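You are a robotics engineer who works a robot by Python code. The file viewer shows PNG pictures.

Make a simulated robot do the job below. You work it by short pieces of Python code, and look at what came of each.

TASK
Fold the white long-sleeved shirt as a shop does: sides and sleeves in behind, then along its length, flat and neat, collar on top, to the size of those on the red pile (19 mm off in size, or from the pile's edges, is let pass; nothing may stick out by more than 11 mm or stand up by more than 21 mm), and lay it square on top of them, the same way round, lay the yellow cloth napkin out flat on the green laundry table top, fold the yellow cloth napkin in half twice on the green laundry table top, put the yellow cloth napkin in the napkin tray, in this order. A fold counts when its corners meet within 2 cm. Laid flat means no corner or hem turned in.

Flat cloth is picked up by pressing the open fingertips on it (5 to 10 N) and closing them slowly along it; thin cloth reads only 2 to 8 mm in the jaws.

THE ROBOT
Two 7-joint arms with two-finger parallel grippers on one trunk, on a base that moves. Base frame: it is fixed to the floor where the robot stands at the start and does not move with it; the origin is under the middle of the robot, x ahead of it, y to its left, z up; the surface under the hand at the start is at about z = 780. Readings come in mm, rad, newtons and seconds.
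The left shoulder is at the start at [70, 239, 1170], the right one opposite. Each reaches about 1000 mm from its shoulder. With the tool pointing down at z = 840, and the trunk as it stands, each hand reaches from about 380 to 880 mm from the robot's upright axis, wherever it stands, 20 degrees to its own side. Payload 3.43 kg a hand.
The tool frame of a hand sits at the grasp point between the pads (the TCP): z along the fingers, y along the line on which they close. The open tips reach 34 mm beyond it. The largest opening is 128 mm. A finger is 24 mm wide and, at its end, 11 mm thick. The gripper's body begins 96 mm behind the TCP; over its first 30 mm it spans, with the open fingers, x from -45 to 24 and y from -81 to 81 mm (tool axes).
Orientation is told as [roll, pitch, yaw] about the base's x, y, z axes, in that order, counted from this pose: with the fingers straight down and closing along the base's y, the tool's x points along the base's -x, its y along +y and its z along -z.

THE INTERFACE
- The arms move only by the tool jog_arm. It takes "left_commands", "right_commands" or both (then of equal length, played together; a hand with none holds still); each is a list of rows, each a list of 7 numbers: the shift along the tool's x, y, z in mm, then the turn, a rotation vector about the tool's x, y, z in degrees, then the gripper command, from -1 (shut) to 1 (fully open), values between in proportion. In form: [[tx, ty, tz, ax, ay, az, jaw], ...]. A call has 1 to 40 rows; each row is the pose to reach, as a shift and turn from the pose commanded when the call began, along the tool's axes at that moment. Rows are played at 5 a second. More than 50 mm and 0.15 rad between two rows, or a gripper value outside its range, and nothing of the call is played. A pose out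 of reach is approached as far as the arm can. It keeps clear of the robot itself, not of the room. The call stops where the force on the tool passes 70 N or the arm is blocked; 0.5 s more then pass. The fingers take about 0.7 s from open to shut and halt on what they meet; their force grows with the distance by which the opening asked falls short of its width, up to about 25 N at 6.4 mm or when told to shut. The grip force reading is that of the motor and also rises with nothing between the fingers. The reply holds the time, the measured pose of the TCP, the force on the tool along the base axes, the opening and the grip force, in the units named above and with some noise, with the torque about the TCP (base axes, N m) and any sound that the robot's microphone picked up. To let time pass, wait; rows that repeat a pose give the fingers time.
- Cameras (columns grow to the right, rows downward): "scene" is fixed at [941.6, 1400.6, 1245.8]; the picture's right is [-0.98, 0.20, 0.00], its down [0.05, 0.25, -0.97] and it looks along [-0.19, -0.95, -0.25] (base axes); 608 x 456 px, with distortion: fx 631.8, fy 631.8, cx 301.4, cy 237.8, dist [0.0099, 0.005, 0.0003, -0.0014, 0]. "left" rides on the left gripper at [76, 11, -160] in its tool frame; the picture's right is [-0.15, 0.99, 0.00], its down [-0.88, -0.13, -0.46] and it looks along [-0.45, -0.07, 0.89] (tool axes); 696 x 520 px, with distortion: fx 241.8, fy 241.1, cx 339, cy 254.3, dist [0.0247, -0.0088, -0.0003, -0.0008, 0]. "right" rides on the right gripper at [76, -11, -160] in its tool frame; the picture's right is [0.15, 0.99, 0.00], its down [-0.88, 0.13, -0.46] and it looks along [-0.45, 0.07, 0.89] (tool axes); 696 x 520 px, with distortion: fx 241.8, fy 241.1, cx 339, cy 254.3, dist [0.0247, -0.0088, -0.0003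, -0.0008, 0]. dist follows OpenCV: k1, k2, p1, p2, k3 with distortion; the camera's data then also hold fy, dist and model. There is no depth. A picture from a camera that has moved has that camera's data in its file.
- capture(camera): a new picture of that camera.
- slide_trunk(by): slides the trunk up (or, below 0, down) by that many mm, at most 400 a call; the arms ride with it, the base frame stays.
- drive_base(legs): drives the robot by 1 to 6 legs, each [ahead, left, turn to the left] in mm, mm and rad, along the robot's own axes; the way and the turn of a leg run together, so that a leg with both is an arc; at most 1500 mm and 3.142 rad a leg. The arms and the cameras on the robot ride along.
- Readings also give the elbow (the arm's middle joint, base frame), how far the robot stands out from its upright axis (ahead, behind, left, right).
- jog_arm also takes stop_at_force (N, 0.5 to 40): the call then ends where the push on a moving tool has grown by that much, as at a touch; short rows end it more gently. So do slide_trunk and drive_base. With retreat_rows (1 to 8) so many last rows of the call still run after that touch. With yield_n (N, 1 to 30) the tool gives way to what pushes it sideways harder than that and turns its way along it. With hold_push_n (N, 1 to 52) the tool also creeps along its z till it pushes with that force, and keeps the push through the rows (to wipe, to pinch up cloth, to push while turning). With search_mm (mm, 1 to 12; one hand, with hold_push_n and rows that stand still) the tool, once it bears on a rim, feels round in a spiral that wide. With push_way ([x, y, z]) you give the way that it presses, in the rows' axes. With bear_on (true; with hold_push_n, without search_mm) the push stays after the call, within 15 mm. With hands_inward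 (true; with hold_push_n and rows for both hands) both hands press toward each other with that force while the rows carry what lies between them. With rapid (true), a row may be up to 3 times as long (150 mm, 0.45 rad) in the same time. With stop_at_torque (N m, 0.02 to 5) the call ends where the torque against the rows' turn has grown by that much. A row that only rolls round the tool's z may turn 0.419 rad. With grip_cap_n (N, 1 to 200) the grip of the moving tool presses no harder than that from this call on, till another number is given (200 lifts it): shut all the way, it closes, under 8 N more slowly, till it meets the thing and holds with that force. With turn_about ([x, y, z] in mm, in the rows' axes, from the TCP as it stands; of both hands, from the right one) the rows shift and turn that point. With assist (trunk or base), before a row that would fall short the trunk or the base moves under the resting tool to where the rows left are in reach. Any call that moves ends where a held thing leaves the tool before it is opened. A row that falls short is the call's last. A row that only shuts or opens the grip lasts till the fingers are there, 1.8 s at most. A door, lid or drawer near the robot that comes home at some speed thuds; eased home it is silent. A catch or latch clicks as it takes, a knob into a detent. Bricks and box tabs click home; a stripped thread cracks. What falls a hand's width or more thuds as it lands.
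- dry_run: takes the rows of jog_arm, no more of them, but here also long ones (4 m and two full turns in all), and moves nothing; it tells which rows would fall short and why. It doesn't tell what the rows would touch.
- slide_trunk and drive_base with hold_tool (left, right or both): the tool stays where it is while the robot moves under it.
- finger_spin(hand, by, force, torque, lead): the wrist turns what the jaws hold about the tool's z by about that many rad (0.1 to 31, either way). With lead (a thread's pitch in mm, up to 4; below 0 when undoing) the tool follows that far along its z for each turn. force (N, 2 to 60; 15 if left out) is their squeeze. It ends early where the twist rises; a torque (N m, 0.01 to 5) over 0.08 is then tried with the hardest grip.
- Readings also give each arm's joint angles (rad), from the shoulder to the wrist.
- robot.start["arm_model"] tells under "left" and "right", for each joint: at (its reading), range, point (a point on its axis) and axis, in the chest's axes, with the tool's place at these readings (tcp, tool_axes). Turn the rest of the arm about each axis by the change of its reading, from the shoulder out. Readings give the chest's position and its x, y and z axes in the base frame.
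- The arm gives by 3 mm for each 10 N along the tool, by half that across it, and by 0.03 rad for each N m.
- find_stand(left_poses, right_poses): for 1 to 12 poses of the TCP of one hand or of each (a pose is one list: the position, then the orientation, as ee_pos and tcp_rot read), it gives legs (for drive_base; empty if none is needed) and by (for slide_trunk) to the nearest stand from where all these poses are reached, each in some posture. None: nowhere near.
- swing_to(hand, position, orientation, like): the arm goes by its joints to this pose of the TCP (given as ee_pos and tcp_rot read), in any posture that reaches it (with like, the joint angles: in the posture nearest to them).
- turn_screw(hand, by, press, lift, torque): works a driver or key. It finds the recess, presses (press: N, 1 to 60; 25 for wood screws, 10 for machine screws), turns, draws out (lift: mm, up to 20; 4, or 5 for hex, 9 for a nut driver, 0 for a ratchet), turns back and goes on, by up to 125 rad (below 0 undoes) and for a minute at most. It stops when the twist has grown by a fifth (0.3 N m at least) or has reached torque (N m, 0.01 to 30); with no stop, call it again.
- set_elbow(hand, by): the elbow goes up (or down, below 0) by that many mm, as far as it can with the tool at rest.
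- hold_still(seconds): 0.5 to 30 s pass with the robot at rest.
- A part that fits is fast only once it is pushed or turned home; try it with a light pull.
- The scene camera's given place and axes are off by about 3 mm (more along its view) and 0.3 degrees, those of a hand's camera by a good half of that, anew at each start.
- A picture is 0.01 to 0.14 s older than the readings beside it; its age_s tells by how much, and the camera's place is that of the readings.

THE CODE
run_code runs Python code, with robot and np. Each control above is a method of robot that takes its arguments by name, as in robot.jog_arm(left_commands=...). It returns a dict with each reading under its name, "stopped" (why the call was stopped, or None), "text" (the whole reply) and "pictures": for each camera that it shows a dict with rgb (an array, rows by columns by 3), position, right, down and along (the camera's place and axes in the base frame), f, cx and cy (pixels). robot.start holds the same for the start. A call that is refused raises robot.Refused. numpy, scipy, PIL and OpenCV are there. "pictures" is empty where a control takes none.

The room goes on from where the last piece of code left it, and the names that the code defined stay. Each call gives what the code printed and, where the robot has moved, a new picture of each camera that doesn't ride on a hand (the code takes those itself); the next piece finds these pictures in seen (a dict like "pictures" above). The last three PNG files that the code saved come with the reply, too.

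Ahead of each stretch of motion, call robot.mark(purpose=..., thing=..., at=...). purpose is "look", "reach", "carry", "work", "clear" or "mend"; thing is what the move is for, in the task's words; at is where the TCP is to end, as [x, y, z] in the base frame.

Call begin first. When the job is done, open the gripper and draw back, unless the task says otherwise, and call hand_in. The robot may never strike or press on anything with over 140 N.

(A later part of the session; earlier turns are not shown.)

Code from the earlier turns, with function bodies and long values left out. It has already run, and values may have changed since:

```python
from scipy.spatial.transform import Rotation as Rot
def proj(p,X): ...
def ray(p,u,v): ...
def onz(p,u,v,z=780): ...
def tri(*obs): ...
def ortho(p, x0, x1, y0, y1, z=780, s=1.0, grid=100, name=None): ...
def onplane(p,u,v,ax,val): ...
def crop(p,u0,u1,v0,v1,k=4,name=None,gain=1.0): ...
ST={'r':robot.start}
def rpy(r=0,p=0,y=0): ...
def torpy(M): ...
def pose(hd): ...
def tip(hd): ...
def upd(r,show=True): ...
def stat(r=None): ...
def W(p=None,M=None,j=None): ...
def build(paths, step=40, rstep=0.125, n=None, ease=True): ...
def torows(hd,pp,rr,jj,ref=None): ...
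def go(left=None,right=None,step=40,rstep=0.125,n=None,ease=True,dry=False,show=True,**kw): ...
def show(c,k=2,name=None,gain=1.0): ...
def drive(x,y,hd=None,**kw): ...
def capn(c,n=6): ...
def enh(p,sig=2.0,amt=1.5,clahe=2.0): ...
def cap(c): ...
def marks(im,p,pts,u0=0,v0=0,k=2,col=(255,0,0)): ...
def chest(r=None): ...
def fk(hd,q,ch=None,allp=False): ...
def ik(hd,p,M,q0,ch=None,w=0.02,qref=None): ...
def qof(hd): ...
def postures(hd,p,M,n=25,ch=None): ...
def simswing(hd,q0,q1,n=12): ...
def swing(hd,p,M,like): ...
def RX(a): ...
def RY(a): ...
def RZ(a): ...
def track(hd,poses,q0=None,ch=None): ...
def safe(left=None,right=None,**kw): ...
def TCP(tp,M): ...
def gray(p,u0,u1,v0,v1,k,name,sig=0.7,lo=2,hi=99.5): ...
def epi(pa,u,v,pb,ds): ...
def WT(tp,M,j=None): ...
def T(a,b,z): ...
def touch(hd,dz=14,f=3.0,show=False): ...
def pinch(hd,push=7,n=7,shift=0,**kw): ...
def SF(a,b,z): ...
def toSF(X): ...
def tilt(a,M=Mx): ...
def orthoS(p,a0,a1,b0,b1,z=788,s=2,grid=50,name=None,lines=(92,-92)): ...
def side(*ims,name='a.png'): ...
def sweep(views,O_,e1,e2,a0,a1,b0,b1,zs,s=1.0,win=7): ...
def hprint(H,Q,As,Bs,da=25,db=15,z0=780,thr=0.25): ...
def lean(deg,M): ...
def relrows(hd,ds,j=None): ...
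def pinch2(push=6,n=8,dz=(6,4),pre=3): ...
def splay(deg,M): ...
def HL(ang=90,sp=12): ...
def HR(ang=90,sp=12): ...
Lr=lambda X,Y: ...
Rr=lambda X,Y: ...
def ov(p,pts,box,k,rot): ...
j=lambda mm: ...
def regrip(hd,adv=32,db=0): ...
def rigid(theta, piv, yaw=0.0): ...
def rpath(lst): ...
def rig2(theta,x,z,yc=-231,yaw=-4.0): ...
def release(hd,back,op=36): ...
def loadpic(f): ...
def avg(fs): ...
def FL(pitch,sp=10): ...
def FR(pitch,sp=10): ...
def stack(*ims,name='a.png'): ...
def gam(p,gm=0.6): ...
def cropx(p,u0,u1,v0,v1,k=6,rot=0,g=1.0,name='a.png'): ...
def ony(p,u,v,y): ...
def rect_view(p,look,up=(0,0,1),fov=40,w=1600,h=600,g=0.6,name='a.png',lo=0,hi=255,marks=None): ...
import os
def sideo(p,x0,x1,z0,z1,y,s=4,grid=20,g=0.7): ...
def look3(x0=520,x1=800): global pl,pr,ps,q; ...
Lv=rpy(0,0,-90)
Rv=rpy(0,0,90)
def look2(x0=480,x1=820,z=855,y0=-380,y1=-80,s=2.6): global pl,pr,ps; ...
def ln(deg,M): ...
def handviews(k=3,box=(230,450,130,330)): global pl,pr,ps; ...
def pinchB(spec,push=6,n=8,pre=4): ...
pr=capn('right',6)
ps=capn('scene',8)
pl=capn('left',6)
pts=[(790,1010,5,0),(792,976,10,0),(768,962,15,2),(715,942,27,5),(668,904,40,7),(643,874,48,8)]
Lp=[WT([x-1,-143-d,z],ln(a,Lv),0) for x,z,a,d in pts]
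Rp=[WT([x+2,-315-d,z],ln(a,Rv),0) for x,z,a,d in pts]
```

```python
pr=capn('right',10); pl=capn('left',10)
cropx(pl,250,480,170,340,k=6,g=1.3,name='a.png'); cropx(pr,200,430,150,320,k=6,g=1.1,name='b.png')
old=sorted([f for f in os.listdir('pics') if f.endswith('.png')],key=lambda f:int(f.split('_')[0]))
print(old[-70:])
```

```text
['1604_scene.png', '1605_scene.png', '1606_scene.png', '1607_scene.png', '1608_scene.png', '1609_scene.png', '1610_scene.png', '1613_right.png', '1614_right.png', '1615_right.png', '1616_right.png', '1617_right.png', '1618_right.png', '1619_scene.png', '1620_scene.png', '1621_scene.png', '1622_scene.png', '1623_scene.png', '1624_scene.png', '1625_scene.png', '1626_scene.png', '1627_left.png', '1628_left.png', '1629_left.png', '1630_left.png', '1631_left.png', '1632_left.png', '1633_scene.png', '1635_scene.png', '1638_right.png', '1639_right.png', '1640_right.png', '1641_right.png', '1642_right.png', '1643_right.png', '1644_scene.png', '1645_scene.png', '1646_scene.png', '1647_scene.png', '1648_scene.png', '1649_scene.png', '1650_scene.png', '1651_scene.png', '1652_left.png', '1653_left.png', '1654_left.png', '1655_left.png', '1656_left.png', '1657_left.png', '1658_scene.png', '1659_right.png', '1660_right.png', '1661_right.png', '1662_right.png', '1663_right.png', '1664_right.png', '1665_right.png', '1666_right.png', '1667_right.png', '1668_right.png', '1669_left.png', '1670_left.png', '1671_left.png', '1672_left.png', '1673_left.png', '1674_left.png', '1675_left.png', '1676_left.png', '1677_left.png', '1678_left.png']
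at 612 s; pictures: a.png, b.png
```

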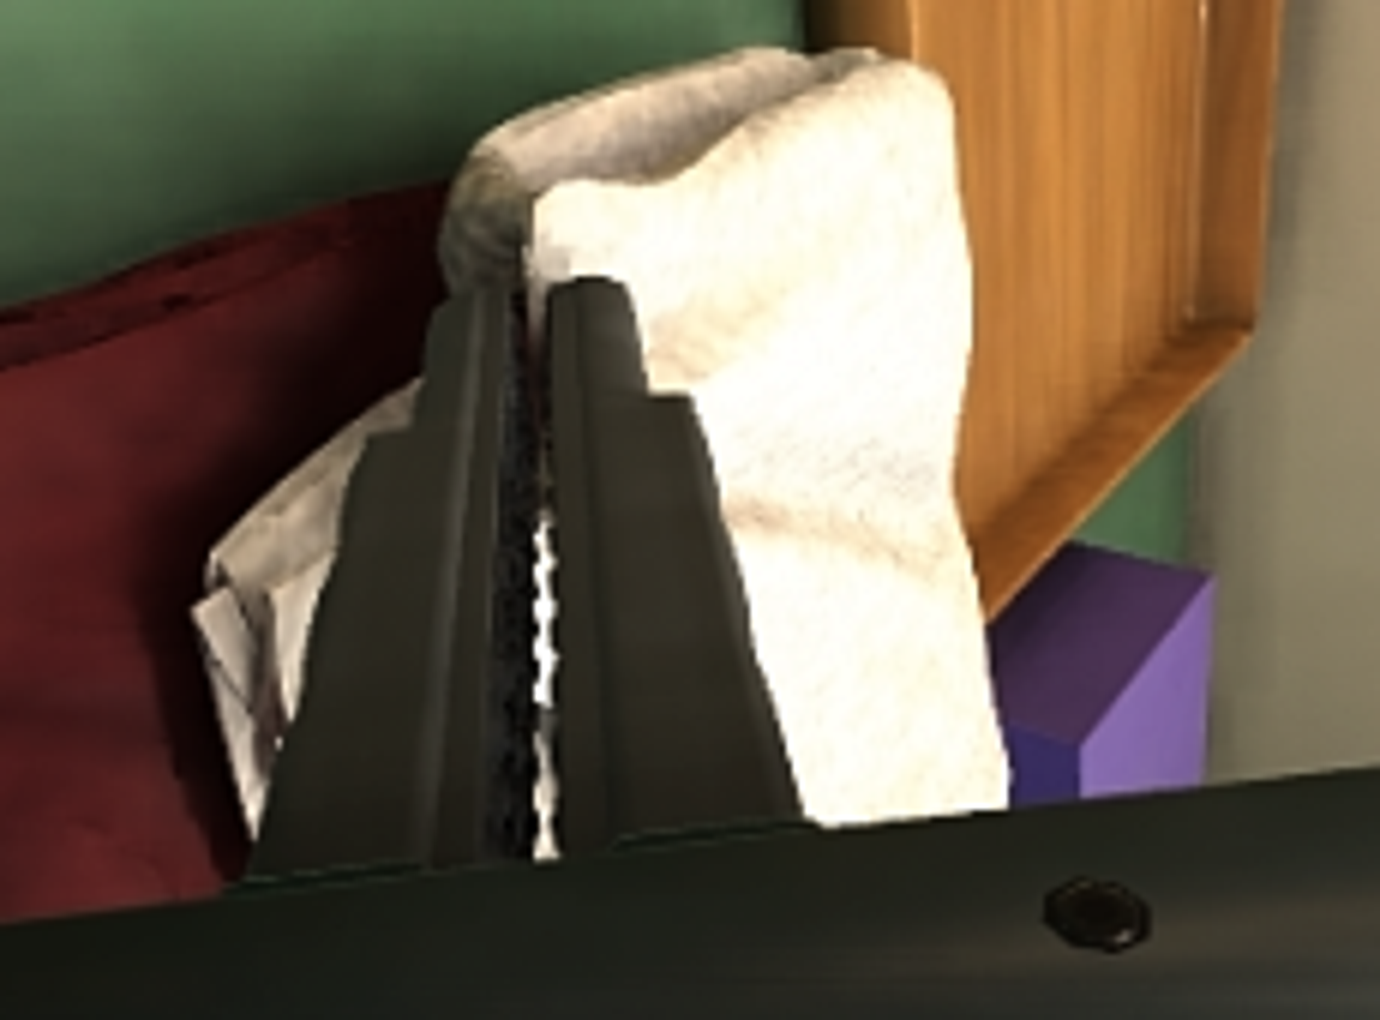

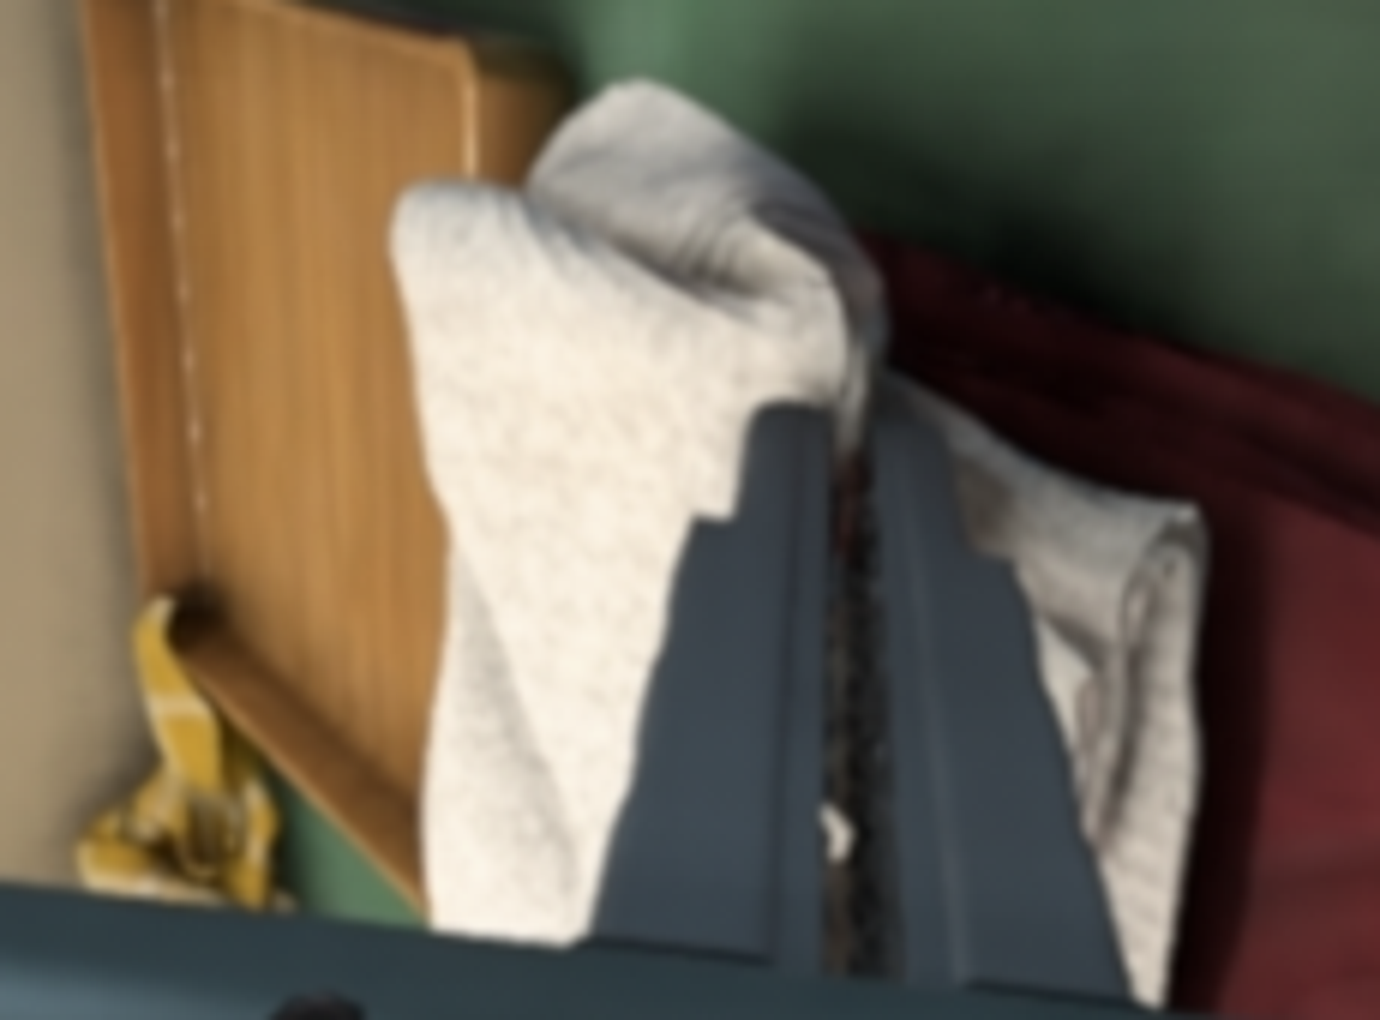

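```python
def HH(hd,a,psi,tau):
    s=1 if hd=='left' else -1
    return ln(a,Rot.from_euler('x',-s*tau,degrees=True).as_matrix()@Rot.from_euler('z',s*psi,degrees=True).as_matrix()@(Lv if s>0 else Rv))
def two(pts,yc=-237):
    Lp=[WT([x-2,yc+w/2,z],HH('left',a,psi,tau),0) for x,z,a,w,psi,tau in pts]
    Rp=[WT([x+1,yc-w/2,z],HH('right',a,psi,tau),0) for x,z,a,w,psi,tau in pts]
    return Lp,Rp
robot.mark(purpose='mend',thing='white long-sleeved shirt',at=[780,-165,1080])
Lp,Rp=two([(668,925,38,168,4,2),(705,995,22,152,12,7),(750,1040,10,138,20,11),(783,1050,6,132,22,12)])
safe(left=Lp,right=Rp,step=18)
print(tip('left'),tip('right'))
def lookV():
    global pl,pr,ps
    pr=capn('right',6); ps=capn('scene',8); pl=capn('left',6)
    sideo(ps,560,880,770,1100,-133,s=3).save('b.png')
    side(ortho(pl,540,860,-380,-80,z=845,s=2.6,grid=20),ortho(pr,540,860,-380,-80,z=845,s=2.6,grid=20),name='a.png')
lookV()
```

```text
dry 16 every row is in reach
t 615.9 stopped: None base [-28.9, -184.1, -0.028] chestz 1204.3
  left [777.9, -164.4, 1083.1] [1.0, -13.3, -68.6] F [-0.3, 0.7, -0.2] open 3.5 gf 25.0 elb [480.4, 72.8, 1231.7]
  right [780.9, -310.3, 1085.8] [-1.5, -13.2, 68.9] F [0.0, -0.4, -0.9] open 4.4 gf 25.0 elb [459.2, -503.4, 1230.2]
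  > left joints allow a turn about the tool's z of: [2.443, -3.491]
  > right joints allow a turn about the tool's z of: [3.665, -2.269]
[ 781.3 -171.5 1050. ] [ 784.5 -303.4 1052.7]
at 616 s; pictures: scene, b.png, a.png
```

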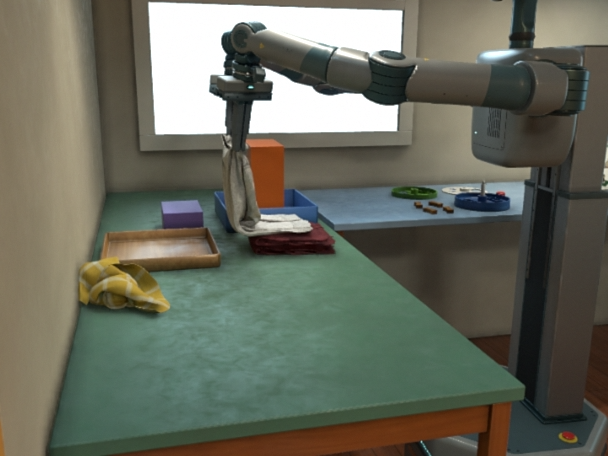

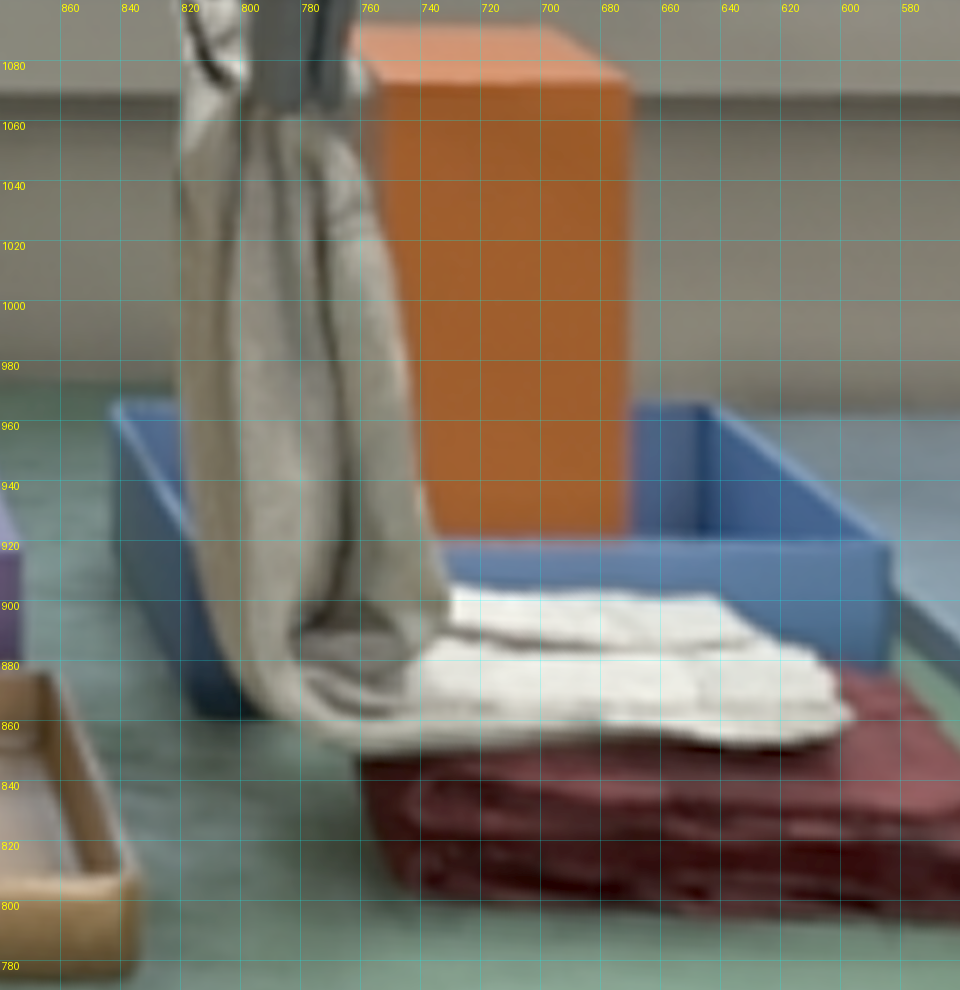

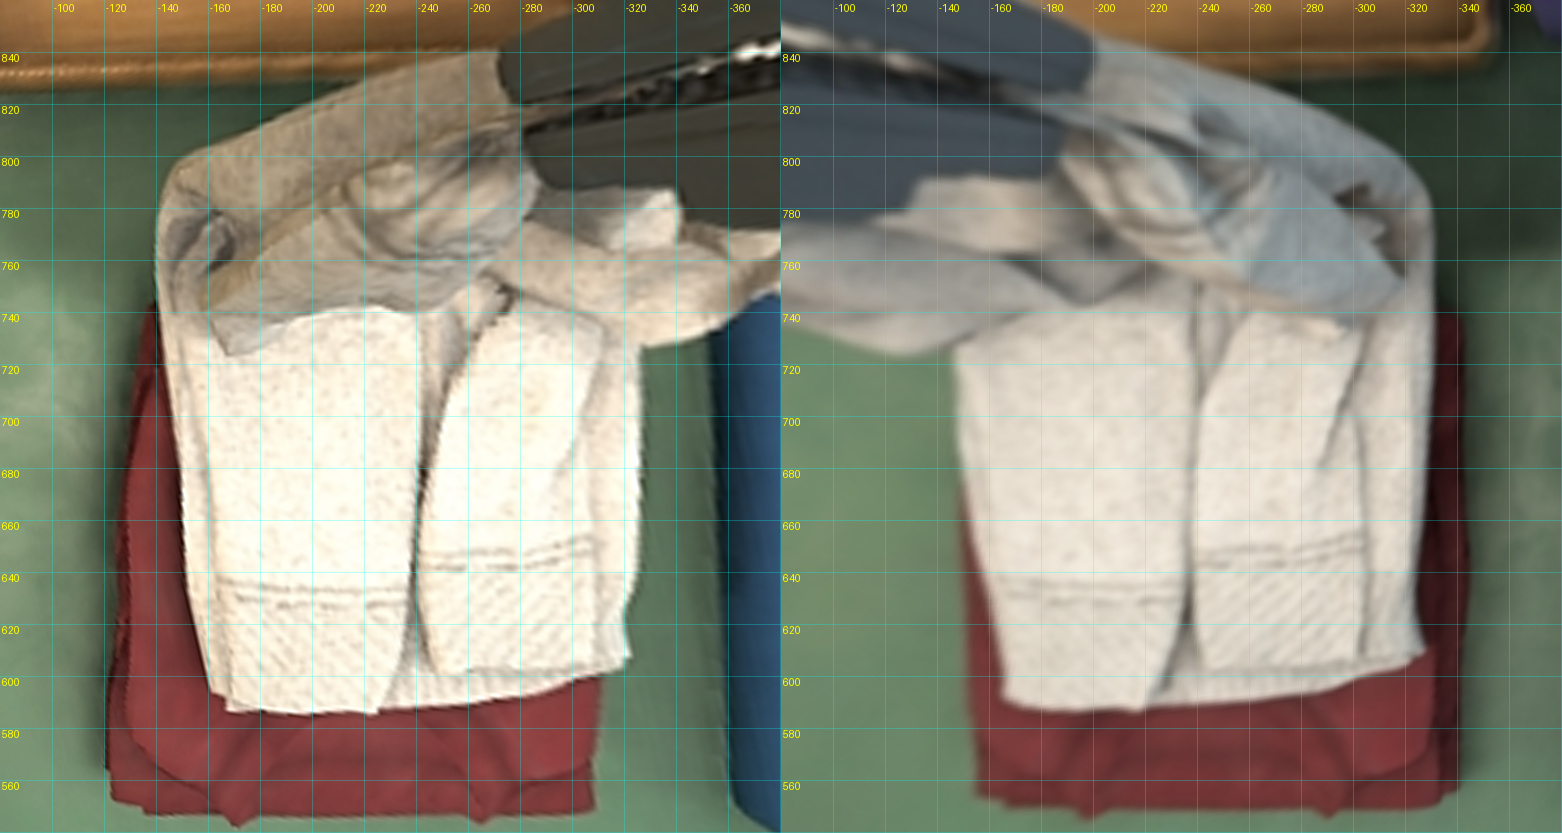

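```python
robot.mark(purpose='mend',thing='white long-sleeved shirt',at=[640,-165,920])
Lp,Rp=two([(788,1012,10,130,22,12),(782,978,14,128,22,12),(758,960,20,126,22,12),(715,938,30,126,22,12),(672,900,40,128,22,12)])
safe(left=Lp,right=Rp,step=14)
print(tip('left'),tip('right'))
look2(540,840,z=850,s=2.6)
```

```text
dry 18 every row is in reach
t 620.4 stopped: None base [-28.9, -184.1, -0.028] chestz 1201.5
  left [648.1, -167.1, 926.0] [35.6, -23.2, -79.9] F [-0.2, -0.1, 0.2] open 3.7 gf 24.9 elb [430.4, 216.7, 1093.2]
  right [650.5, -308.0, 924.6] [-35.2, -23.3, 79.5] F [0.1, 0.4, -0.5] open 4.3 gf 24.2 elb [369.9, -672.3, 1084.7]
  > left joints allow a turn about the tool's z of: [4.189, -3.84]
  > right joints allow a turn about the tool's z of: [4.189, -4.014]
[ 669.5 -174.4  900.6] [ 671.8 -300.8  899.1]
at 621 s; pictures: scene, b.png, a.png
```

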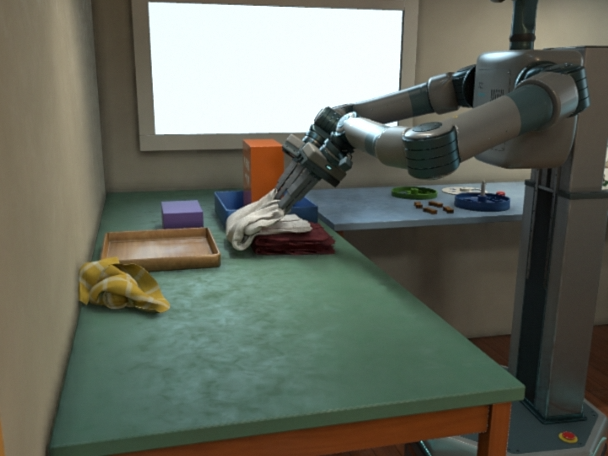

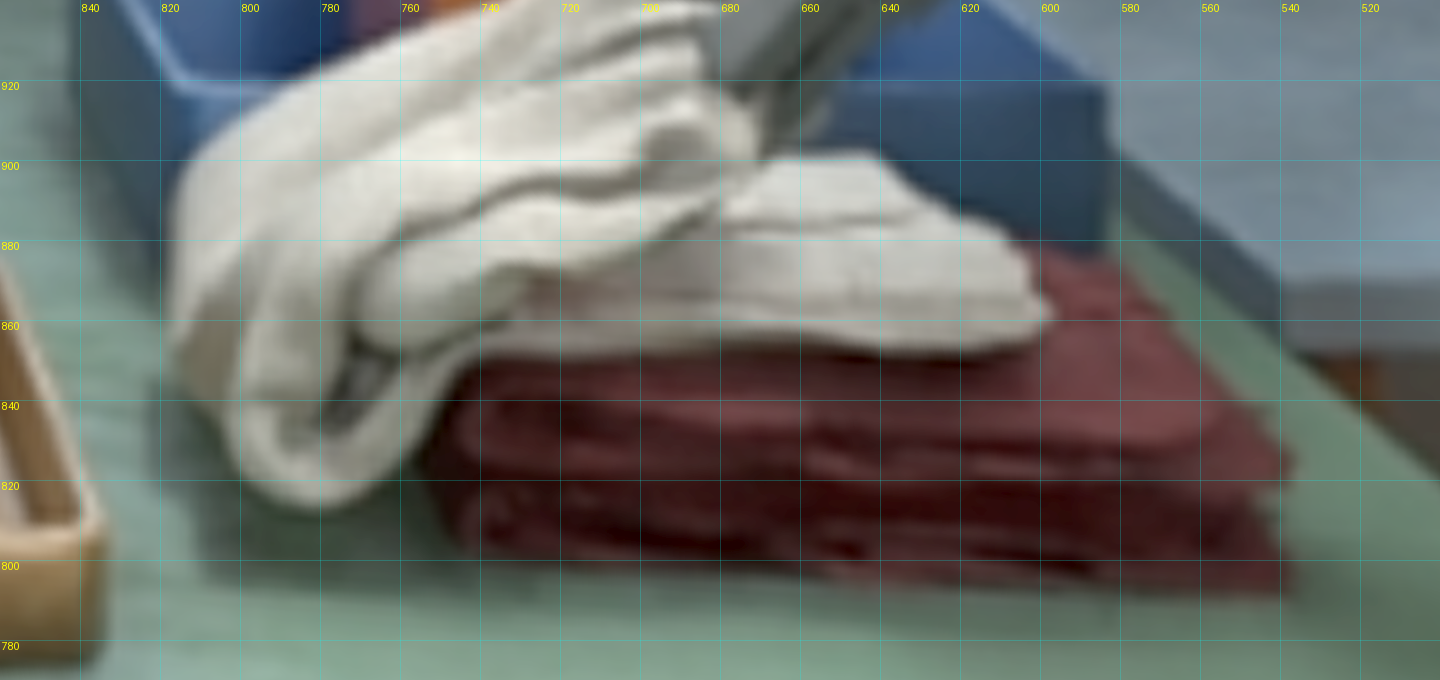

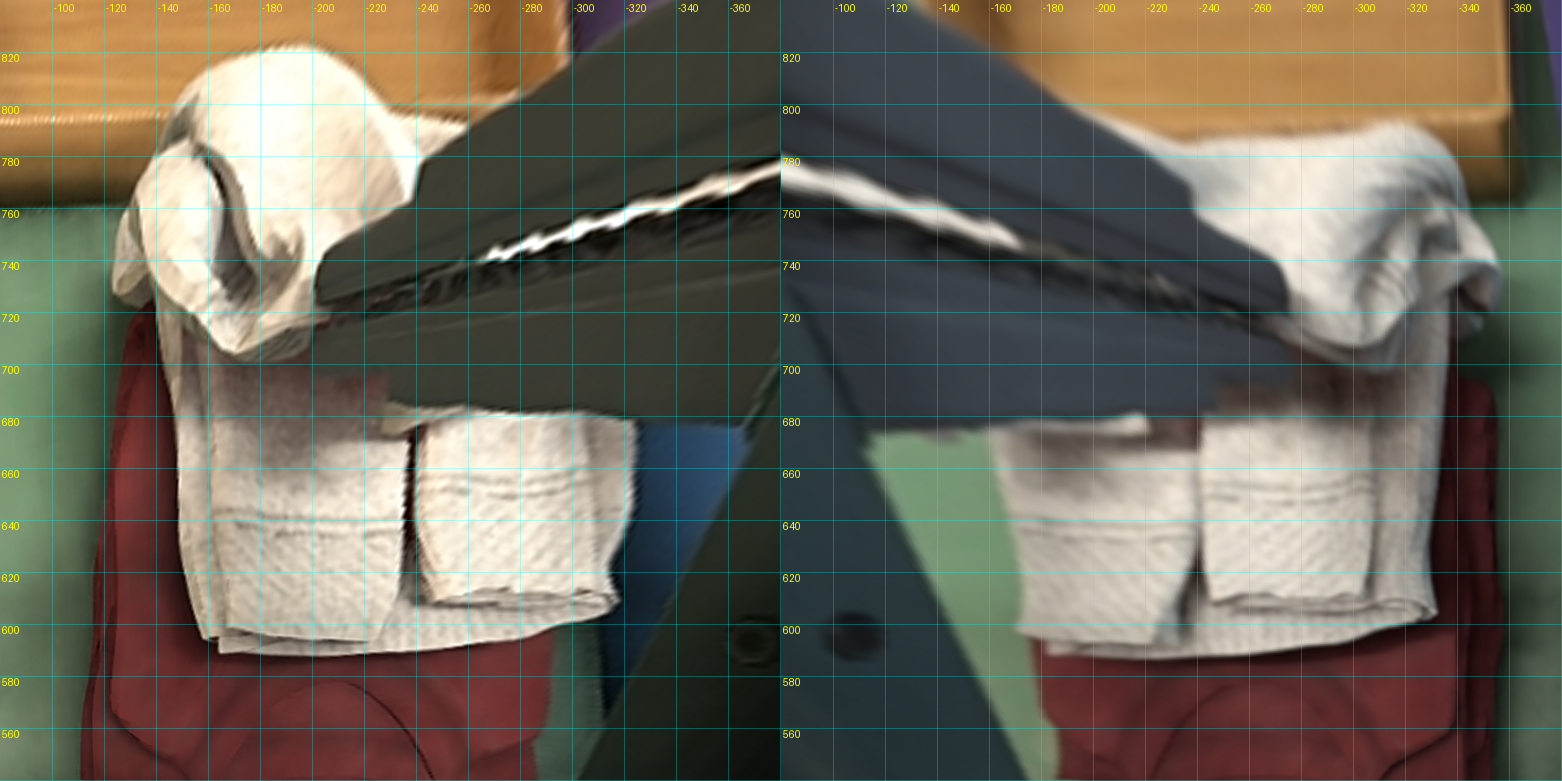

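```python
robot.mark(purpose='mend',thing='white long-sleeved shirt',at=[785,-140,1085])
Lp,Rp=two([(705,975,26,138,16,9),(750,1036,12,158,7,4),(785,1050,5,172,0,0)],yc=-230)
safe(left=Lp,right=Rp,step=22)
x0,y0,h0=ST['r']['robot x, y, heading']
Lf=[list(TCP([945,-128,803],ln(0,Lv)))+list(Rot.from_matrix(Lv).as_rotvec()*0)]
print(ST['r'].keys())
print(ST['r']['left_tcp_rot'] if 'left_tcp_rot' in ST['r'] else None)
```

```text
dry 11 every row is in reach
t 624.0 stopped: None base [-28.9, -184.1, -0.028] chestz 1205.7
  left [780.7, -143.1, 1085.2] [5.0, 0.3, -89.7] F [-0.2, -1.0, -0.5] open 3.7 gf 25.6 elb [475.3, 39.2, 1261.3]
  right [782.8, -316.4, 1084.5] [-5.4, 0.2, 90.1] F [-1.0, 0.1, -0.5] open 4.3 gf 25.1 elb [466.1, -474.4, 1256.7]
  > left joints allow a turn about the tool's z of: [2.094, -3.84]
  > right joints allow a turn about the tool's z of: [4.014, -1.92]
dict_keys(['stopped', 'text', 'time_s', 'left_ee_pos', 'left_tcp_rot', 'left_wrist_force', 'left_moment', 'left_opening', 'left_grip_force', 'left_joint angles', 'left_elbow', 'right_ee_pos', 'right_tcp_rot', 'right_wrist_force', 'right_moment', 'right_opening', 'right_grip_force', 'right_joint angles', 'right_elbow', "left joints allow a turn about the tool's z of", "right joints allow a turn about the tool's z of", 'trunk travel left (down, up)', 'robot x, y, heading', 'stands out', 'chest position', 'chest axes', 'pictures'])
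[0.088, 0.006, -1.565]
at 624 s; pictures: scene
```

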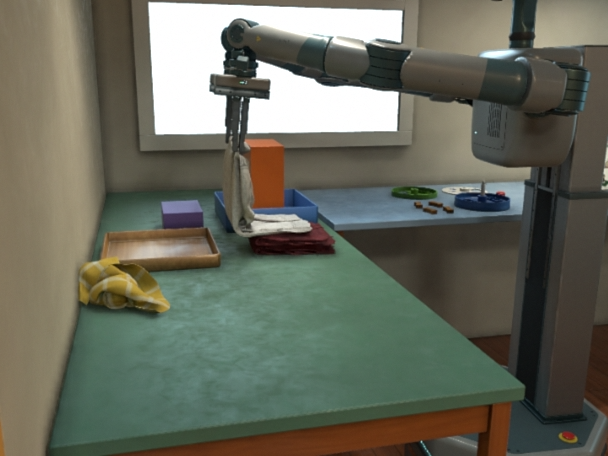

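```python
print(ST['r']['stands out'], ST['r']['trunk travel left (down, up)'])
robot.mark(purpose='mend',thing='white long-sleeved shirt',at=[783,-143,1085])
upd(robot.slide_trunk(by=80,hold_tool='both'),False)
drive(165,-165,0,hold_tool='both')
print(tip('left'),tip('right'))
pts=[(850,1018,-4,172,0,0),(908,950,-8,172,0,0),(942,875,-8,172,0,0),(948,815,-6,172,0,0)]
Lp=[WT([x,-230+d+86,z],ln(a,Lv),0) for (x,z,a,_,_,_),d in zip(pts,(5,10,15,16))]; Rp=[WT([x,-230+d-86,z],ln(a,Rv),0) for (x,z,a,_,_,_),d in zip(pts,(5,10,15,16))]
r=go(left=Lp,right=Rp,dry=True)
```

```text
[868.0, 299.0, 315.0, 357.0] [-683.0, 257.0]
t 630.6 stopped: None base [168.1, -163.7, 0.001] chestz 1283.2
  left [777.0, -142.7, 1084.5] [4.8, 0.3, -89.6] F [0.1, 0.7, -0.1] open 3.7 gf 25.2 elb [651.0, 173.5, 1272.5]
  right [778.6, -316.3, 1085.0] [-5.2, 0.3, 90.1] F [0.7, 0.7, 0.5] open 4.3 gf 25.5 elb [610.2, -617.3, 1265.5]
[ 779.9 -142.5 1050.6] [ 781.7 -316.5 1051.1]
dry 9 left hand would fall short: row 6, 7, 8, 9 (row 6: the arm is stretched; short by 7.0 mm and 0.0 rad; the last pose is in reach with the trunk moved by -200.0 mm; with assist the robot looks for a place from which the rows are in reach)
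right hand would fall short: row 8, 9 (row 8: the arm is stretched; short by 10.0 mm and 0.0 rad; the last pose is in reach with the trunk moved by -50.0 mm; with assist the robot looks for a place from which the rows are in reach)
at 631 s; pictures: scene
```

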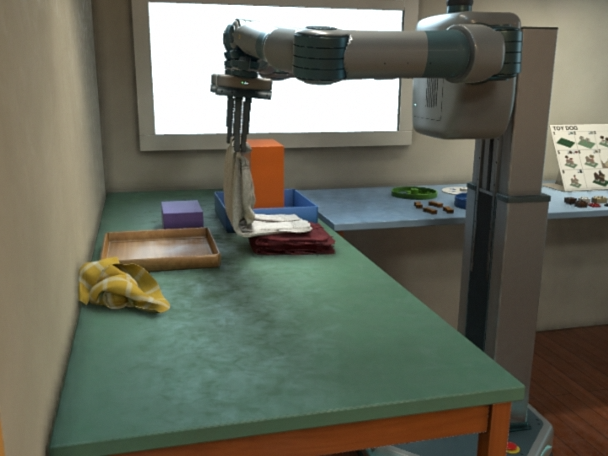

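```python
for aa,xe in ((0,948),(3,948),(5,950)):
    pts=[(850,1018,aa*0.5),(908,950,aa),(xe-6,875,aa),(xe,812,aa)]
    Lp=[WT([x,-230+d+86,z],ln(a,Lv),0) for (x,z,a),d in zip(pts,(5,10,15,16))]; Rp=[WT([x,-230+d-86,z],ln(a,Rv),0) for (x,z,a),d in zip(pts,(5,10,15,16))]
    r=go(left=Lp,right=Rp,dry=True)
```

```text
dry 9 every row is in reach
dry 9 every row is in reach
dry 9 every row is in reach
at 631 s; pictures: scene
```

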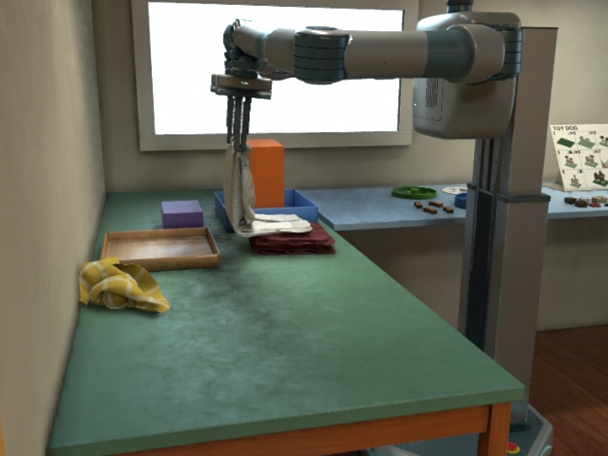

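```python
robot.mark(purpose='mend',thing='white long-sleeved shirt',at=[948,-130,860])
pts=[(850,1022,5,155),(912,958,10,146),(944,885,14,150),(949,828,16,166)]
Lp=[WT([x,-230+d+w/2,z],Lv,0) for x,z,d,w in pts]; Rp=[WT([x,-230+d-w/2,z],Rv,0) for x,z,d,w in pts]
safe(left=Lp,right=Rp,step=18)
print(tip('left'),tip('right'))
def lookS(x0=560,x1=1020,z=830):
    global pl,pr,ps
    pr=capn('right',6); ps=capn('scene',8); pl=capn('left',6)
    sideo(ps,500,1020,770,940,-133,s=3).save('b.png')
    side(ortho(pl,x0,x1,-380,-60,z=z,s=2.3,grid=20),ortho(pr,x0,x1,-380,-60,z=z,s=2.3,grid=20),name='a.png')
lookS()
```

```text
dry 19 every row is in reach
t 635.7 stopped: None base [168.0, -163.7, 0.001] chestz 1283.6
  left [952.3, -133.8, 862.3] [-0.1, 0.0, -90.0] F [0.7, 0.1, -0.5] open 3.7 gf 24.5 elb [641.5, -5.5, 1174.2]
  right [948.5, -298.5, 863.1] [-0.2, -0.2, 90.0] F [-0.1, 0.3, 0.4] open 4.3 gf 24.9 elb [644.1, -452.8, 1164.4]
  > left joints allow a turn about the tool's z of: [1.92, -4.014]
  > right joints allow a turn about the tool's z of: [4.014, -1.92]
[ 952.3 -133.8  828.3] [ 948.6 -298.4  829.1]
at 636 s; pictures: scene, b.png, a.png
```

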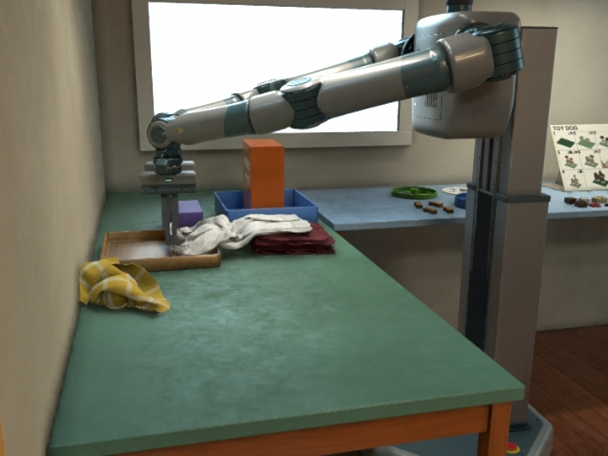

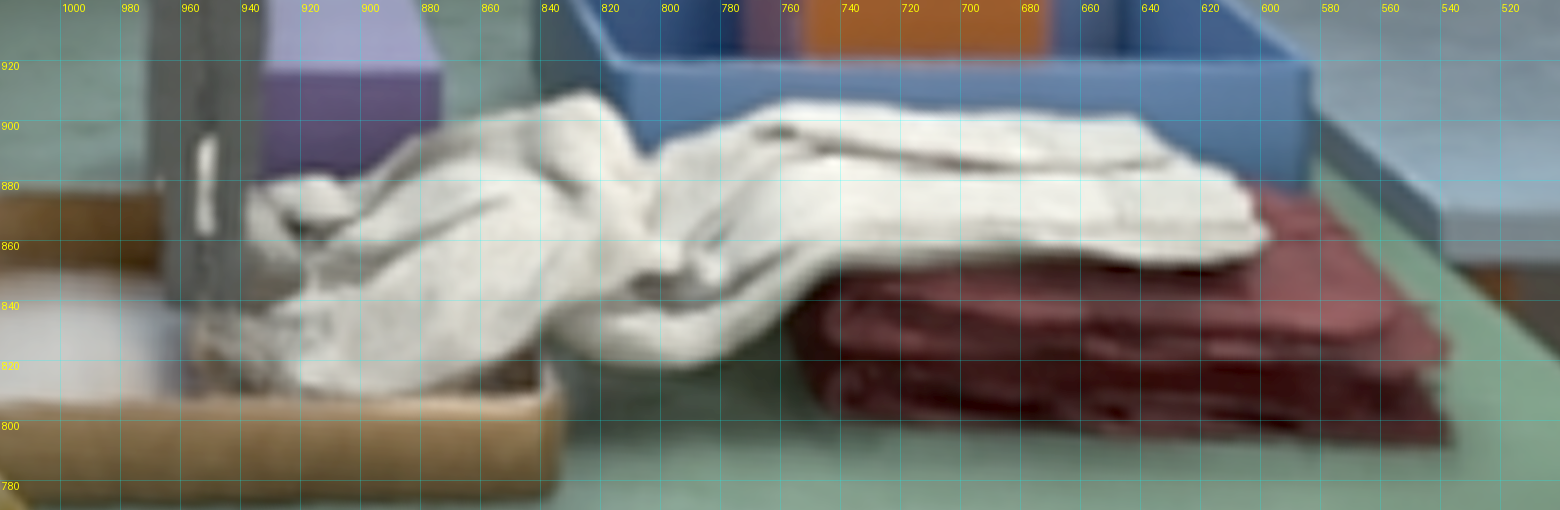

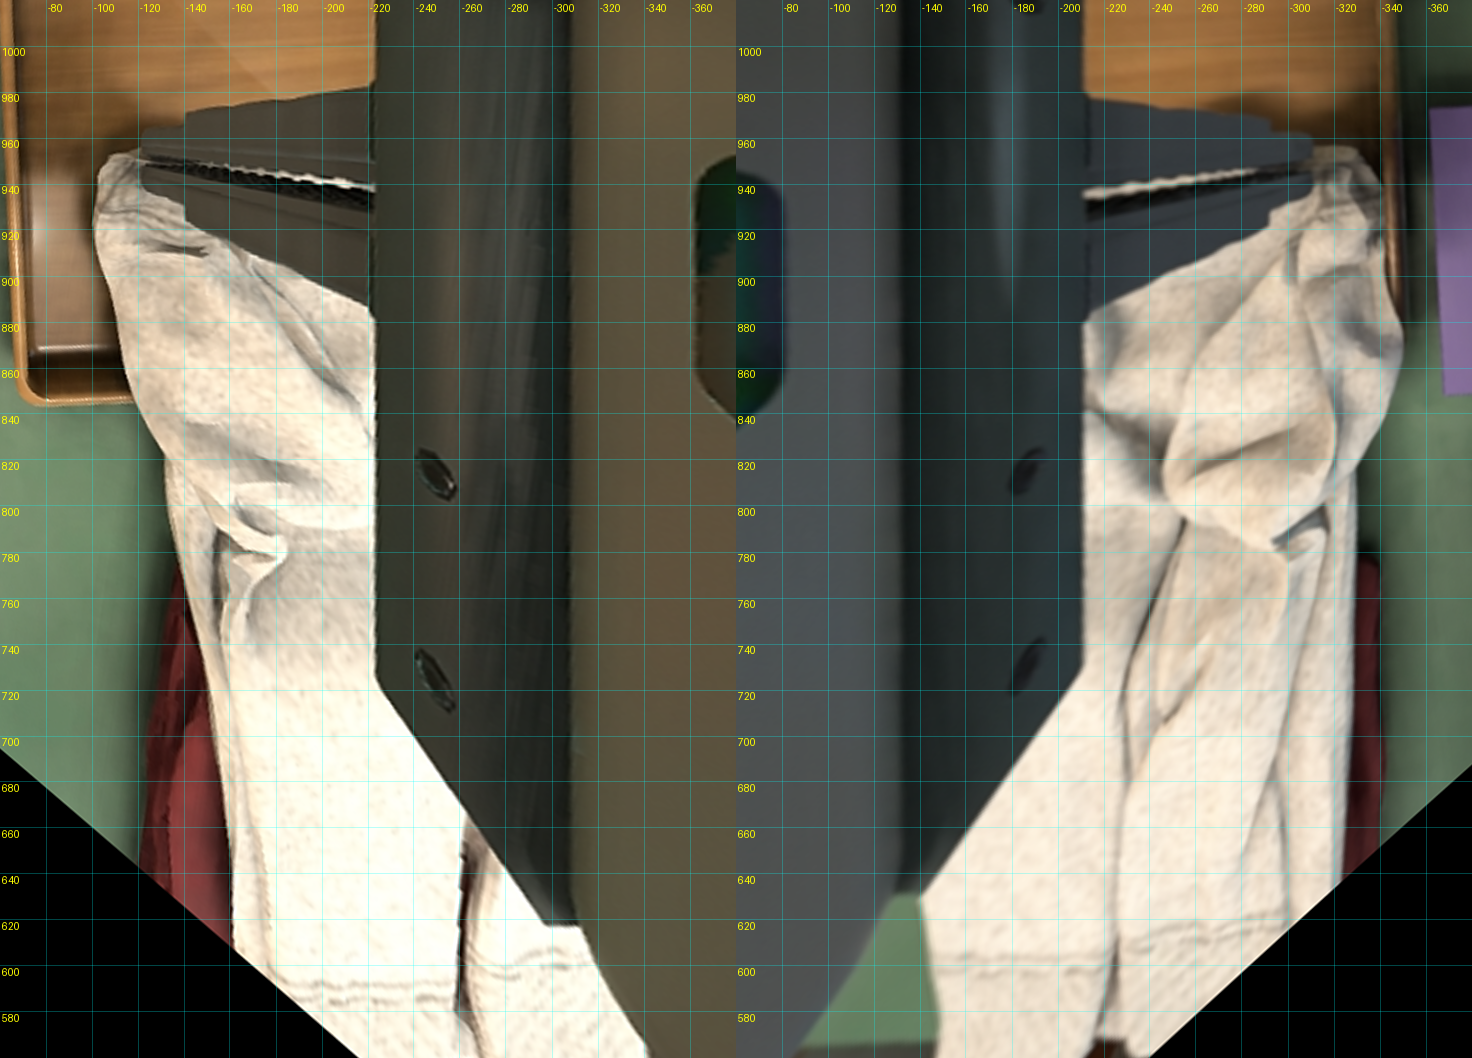

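```python
safe(left=[WT([952,-133,806],ln(1,Lv),0),WT([960,-133,805],ln(4,Lv),22),WT([962,-133,845],ln(4,Lv),26),WT([900,-140,930],ln(3,Lv),60),WT([760,-150,985],Lv,110)],
     right=[WT([950,-297,806],ln(1,Rv),0),WT([958,-297,805],ln(4,Rv),22),WT([960,-297,845],ln(4,Rv),26),WT([900,-300,930],ln(3,Rv),60),WT([760,-312,985],Rv,110)],step=22)
lookS(540,1020,z=830)
```

```text
dry 16 every row is in reach
t 640.5 stopped: None base [168.0, -163.7, 0.001] chestz 1282.1
  left [759.3, -147.3, 1019.5] [0.0, -0.2, -90.1] F [0.0, -0.9, 1.2] open 110.1 gf 0.0 elb [646.5, 175.4, 1235.7]
  right [762.4, -309.1, 1018.5] [0.1, 0.4, 89.9] F [0.3, -1.0, -0.6] open 110.1 gf 0.0 elb [611.1, -611.4, 1232.6]
  > left joints allow a turn about the tool's z of: [2.618, -3.316]
  > right joints allow a turn about the tool's z of: [3.316, -2.618]
at 641 s; pictures: scene, b.png, a.png
```

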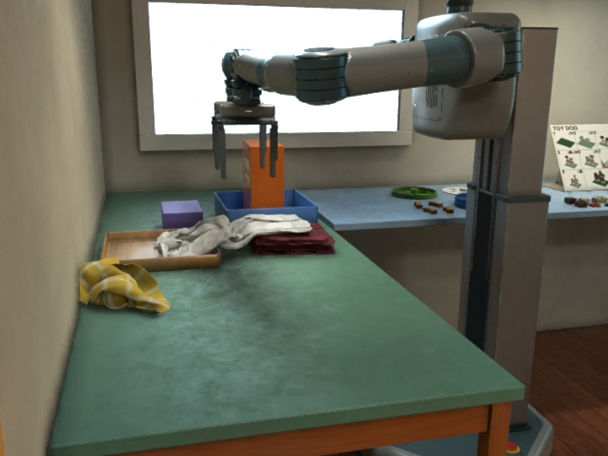

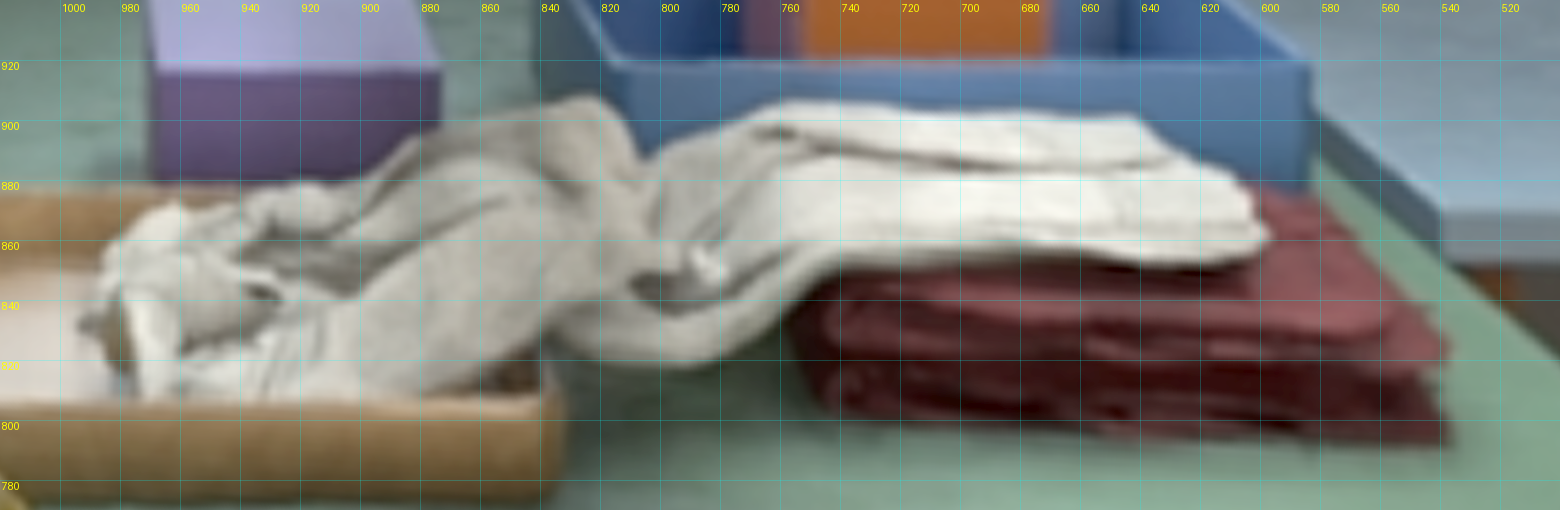

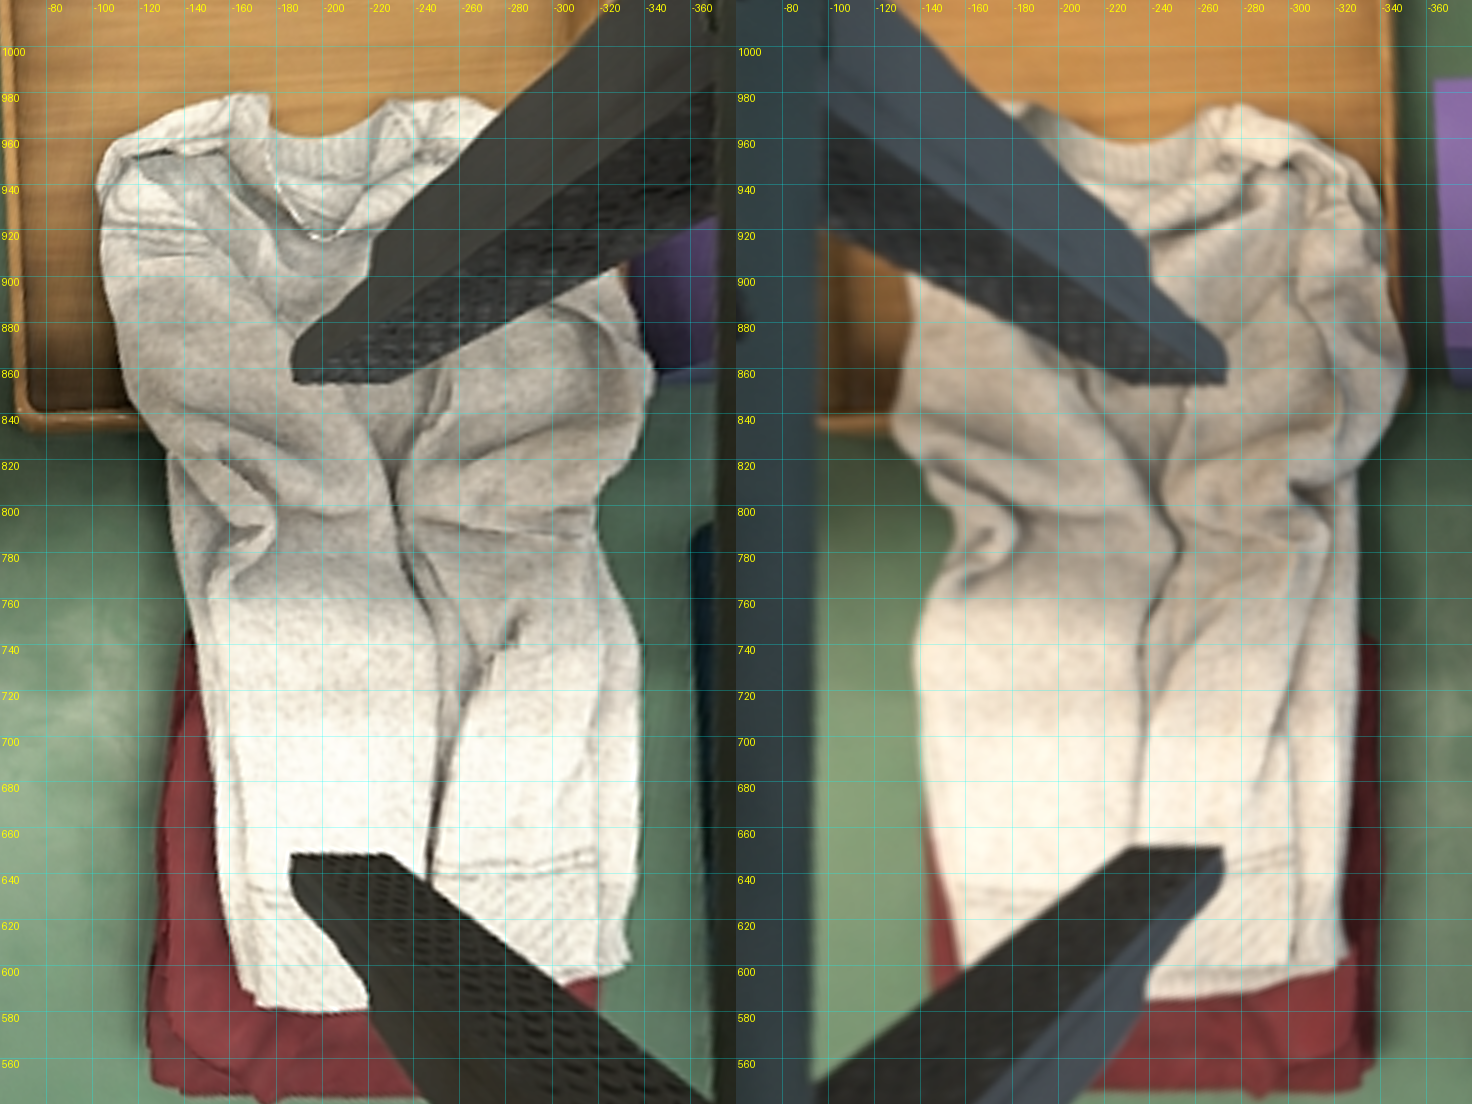

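```python
robot.mark(purpose='mend',thing='white long-sleeved shirt',at=[592,-178,890])
Lp=[WT([640,-170,915],ln(3,Lv),40),WT([596,-179,872],ln(6,Lv),27),WT([596,-179,856],ln(6,Lv),27)]
Rp=[WT([645,-306,915],ln(3,Rv),40),WT([605,-303,872],ln(6,Rv),27),WT([605,-303,856],ln(6,Rv),27)]
r=go(left=Lp+[WT([553,-166,846],ln(6,Lv),27)],right=Rp+[WT([553,-290,846],ln(6,Rv),27)],dry=True)
```

```text
dry 8 every row is in reach
at 641 s; pictures: scene
```

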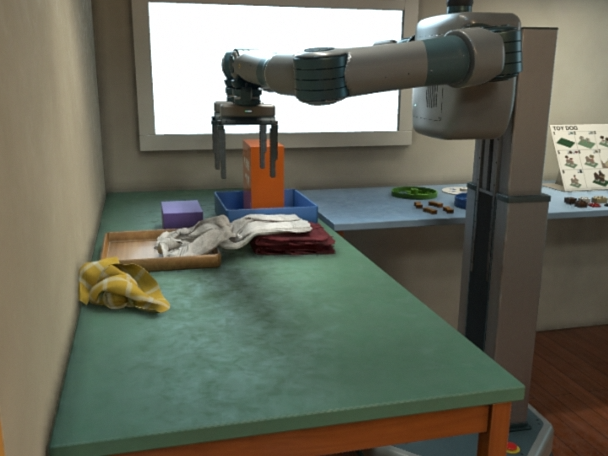

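```python
go(left=Lp,right=Rp,step=28)
print(tip('left'),tip('right'))
look2(520,700,z=842,s=2.6); handviews()
```

```text
t 643.1 stopped: None base [168.0, -163.7, 0.001] chestz 1284.0
  left [591.7, -179.8, 888.4] [6.2, 0.2, -89.8] F [-0.7, 0.2, -0.5] open 27.1 gf 0.1 elb [629.7, 151.8, 1132.5]
  right [601.6, -304.6, 887.6] [-5.8, -0.1, 90.1] F [-0.7, -1.0, 1.2] open 27.1 gf 0.0 elb [564.2, -642.6, 1136.4]
  > left joints allow a turn about the tool's z of: [2.618, -2.967]
  > right joints allow a turn about the tool's z of: [2.967, -2.793]
[ 595.4 -179.7  854.6] [ 605.1 -304.5  853.8]
at 643 s; pictures: scene, b.png, a.png, c.png
```

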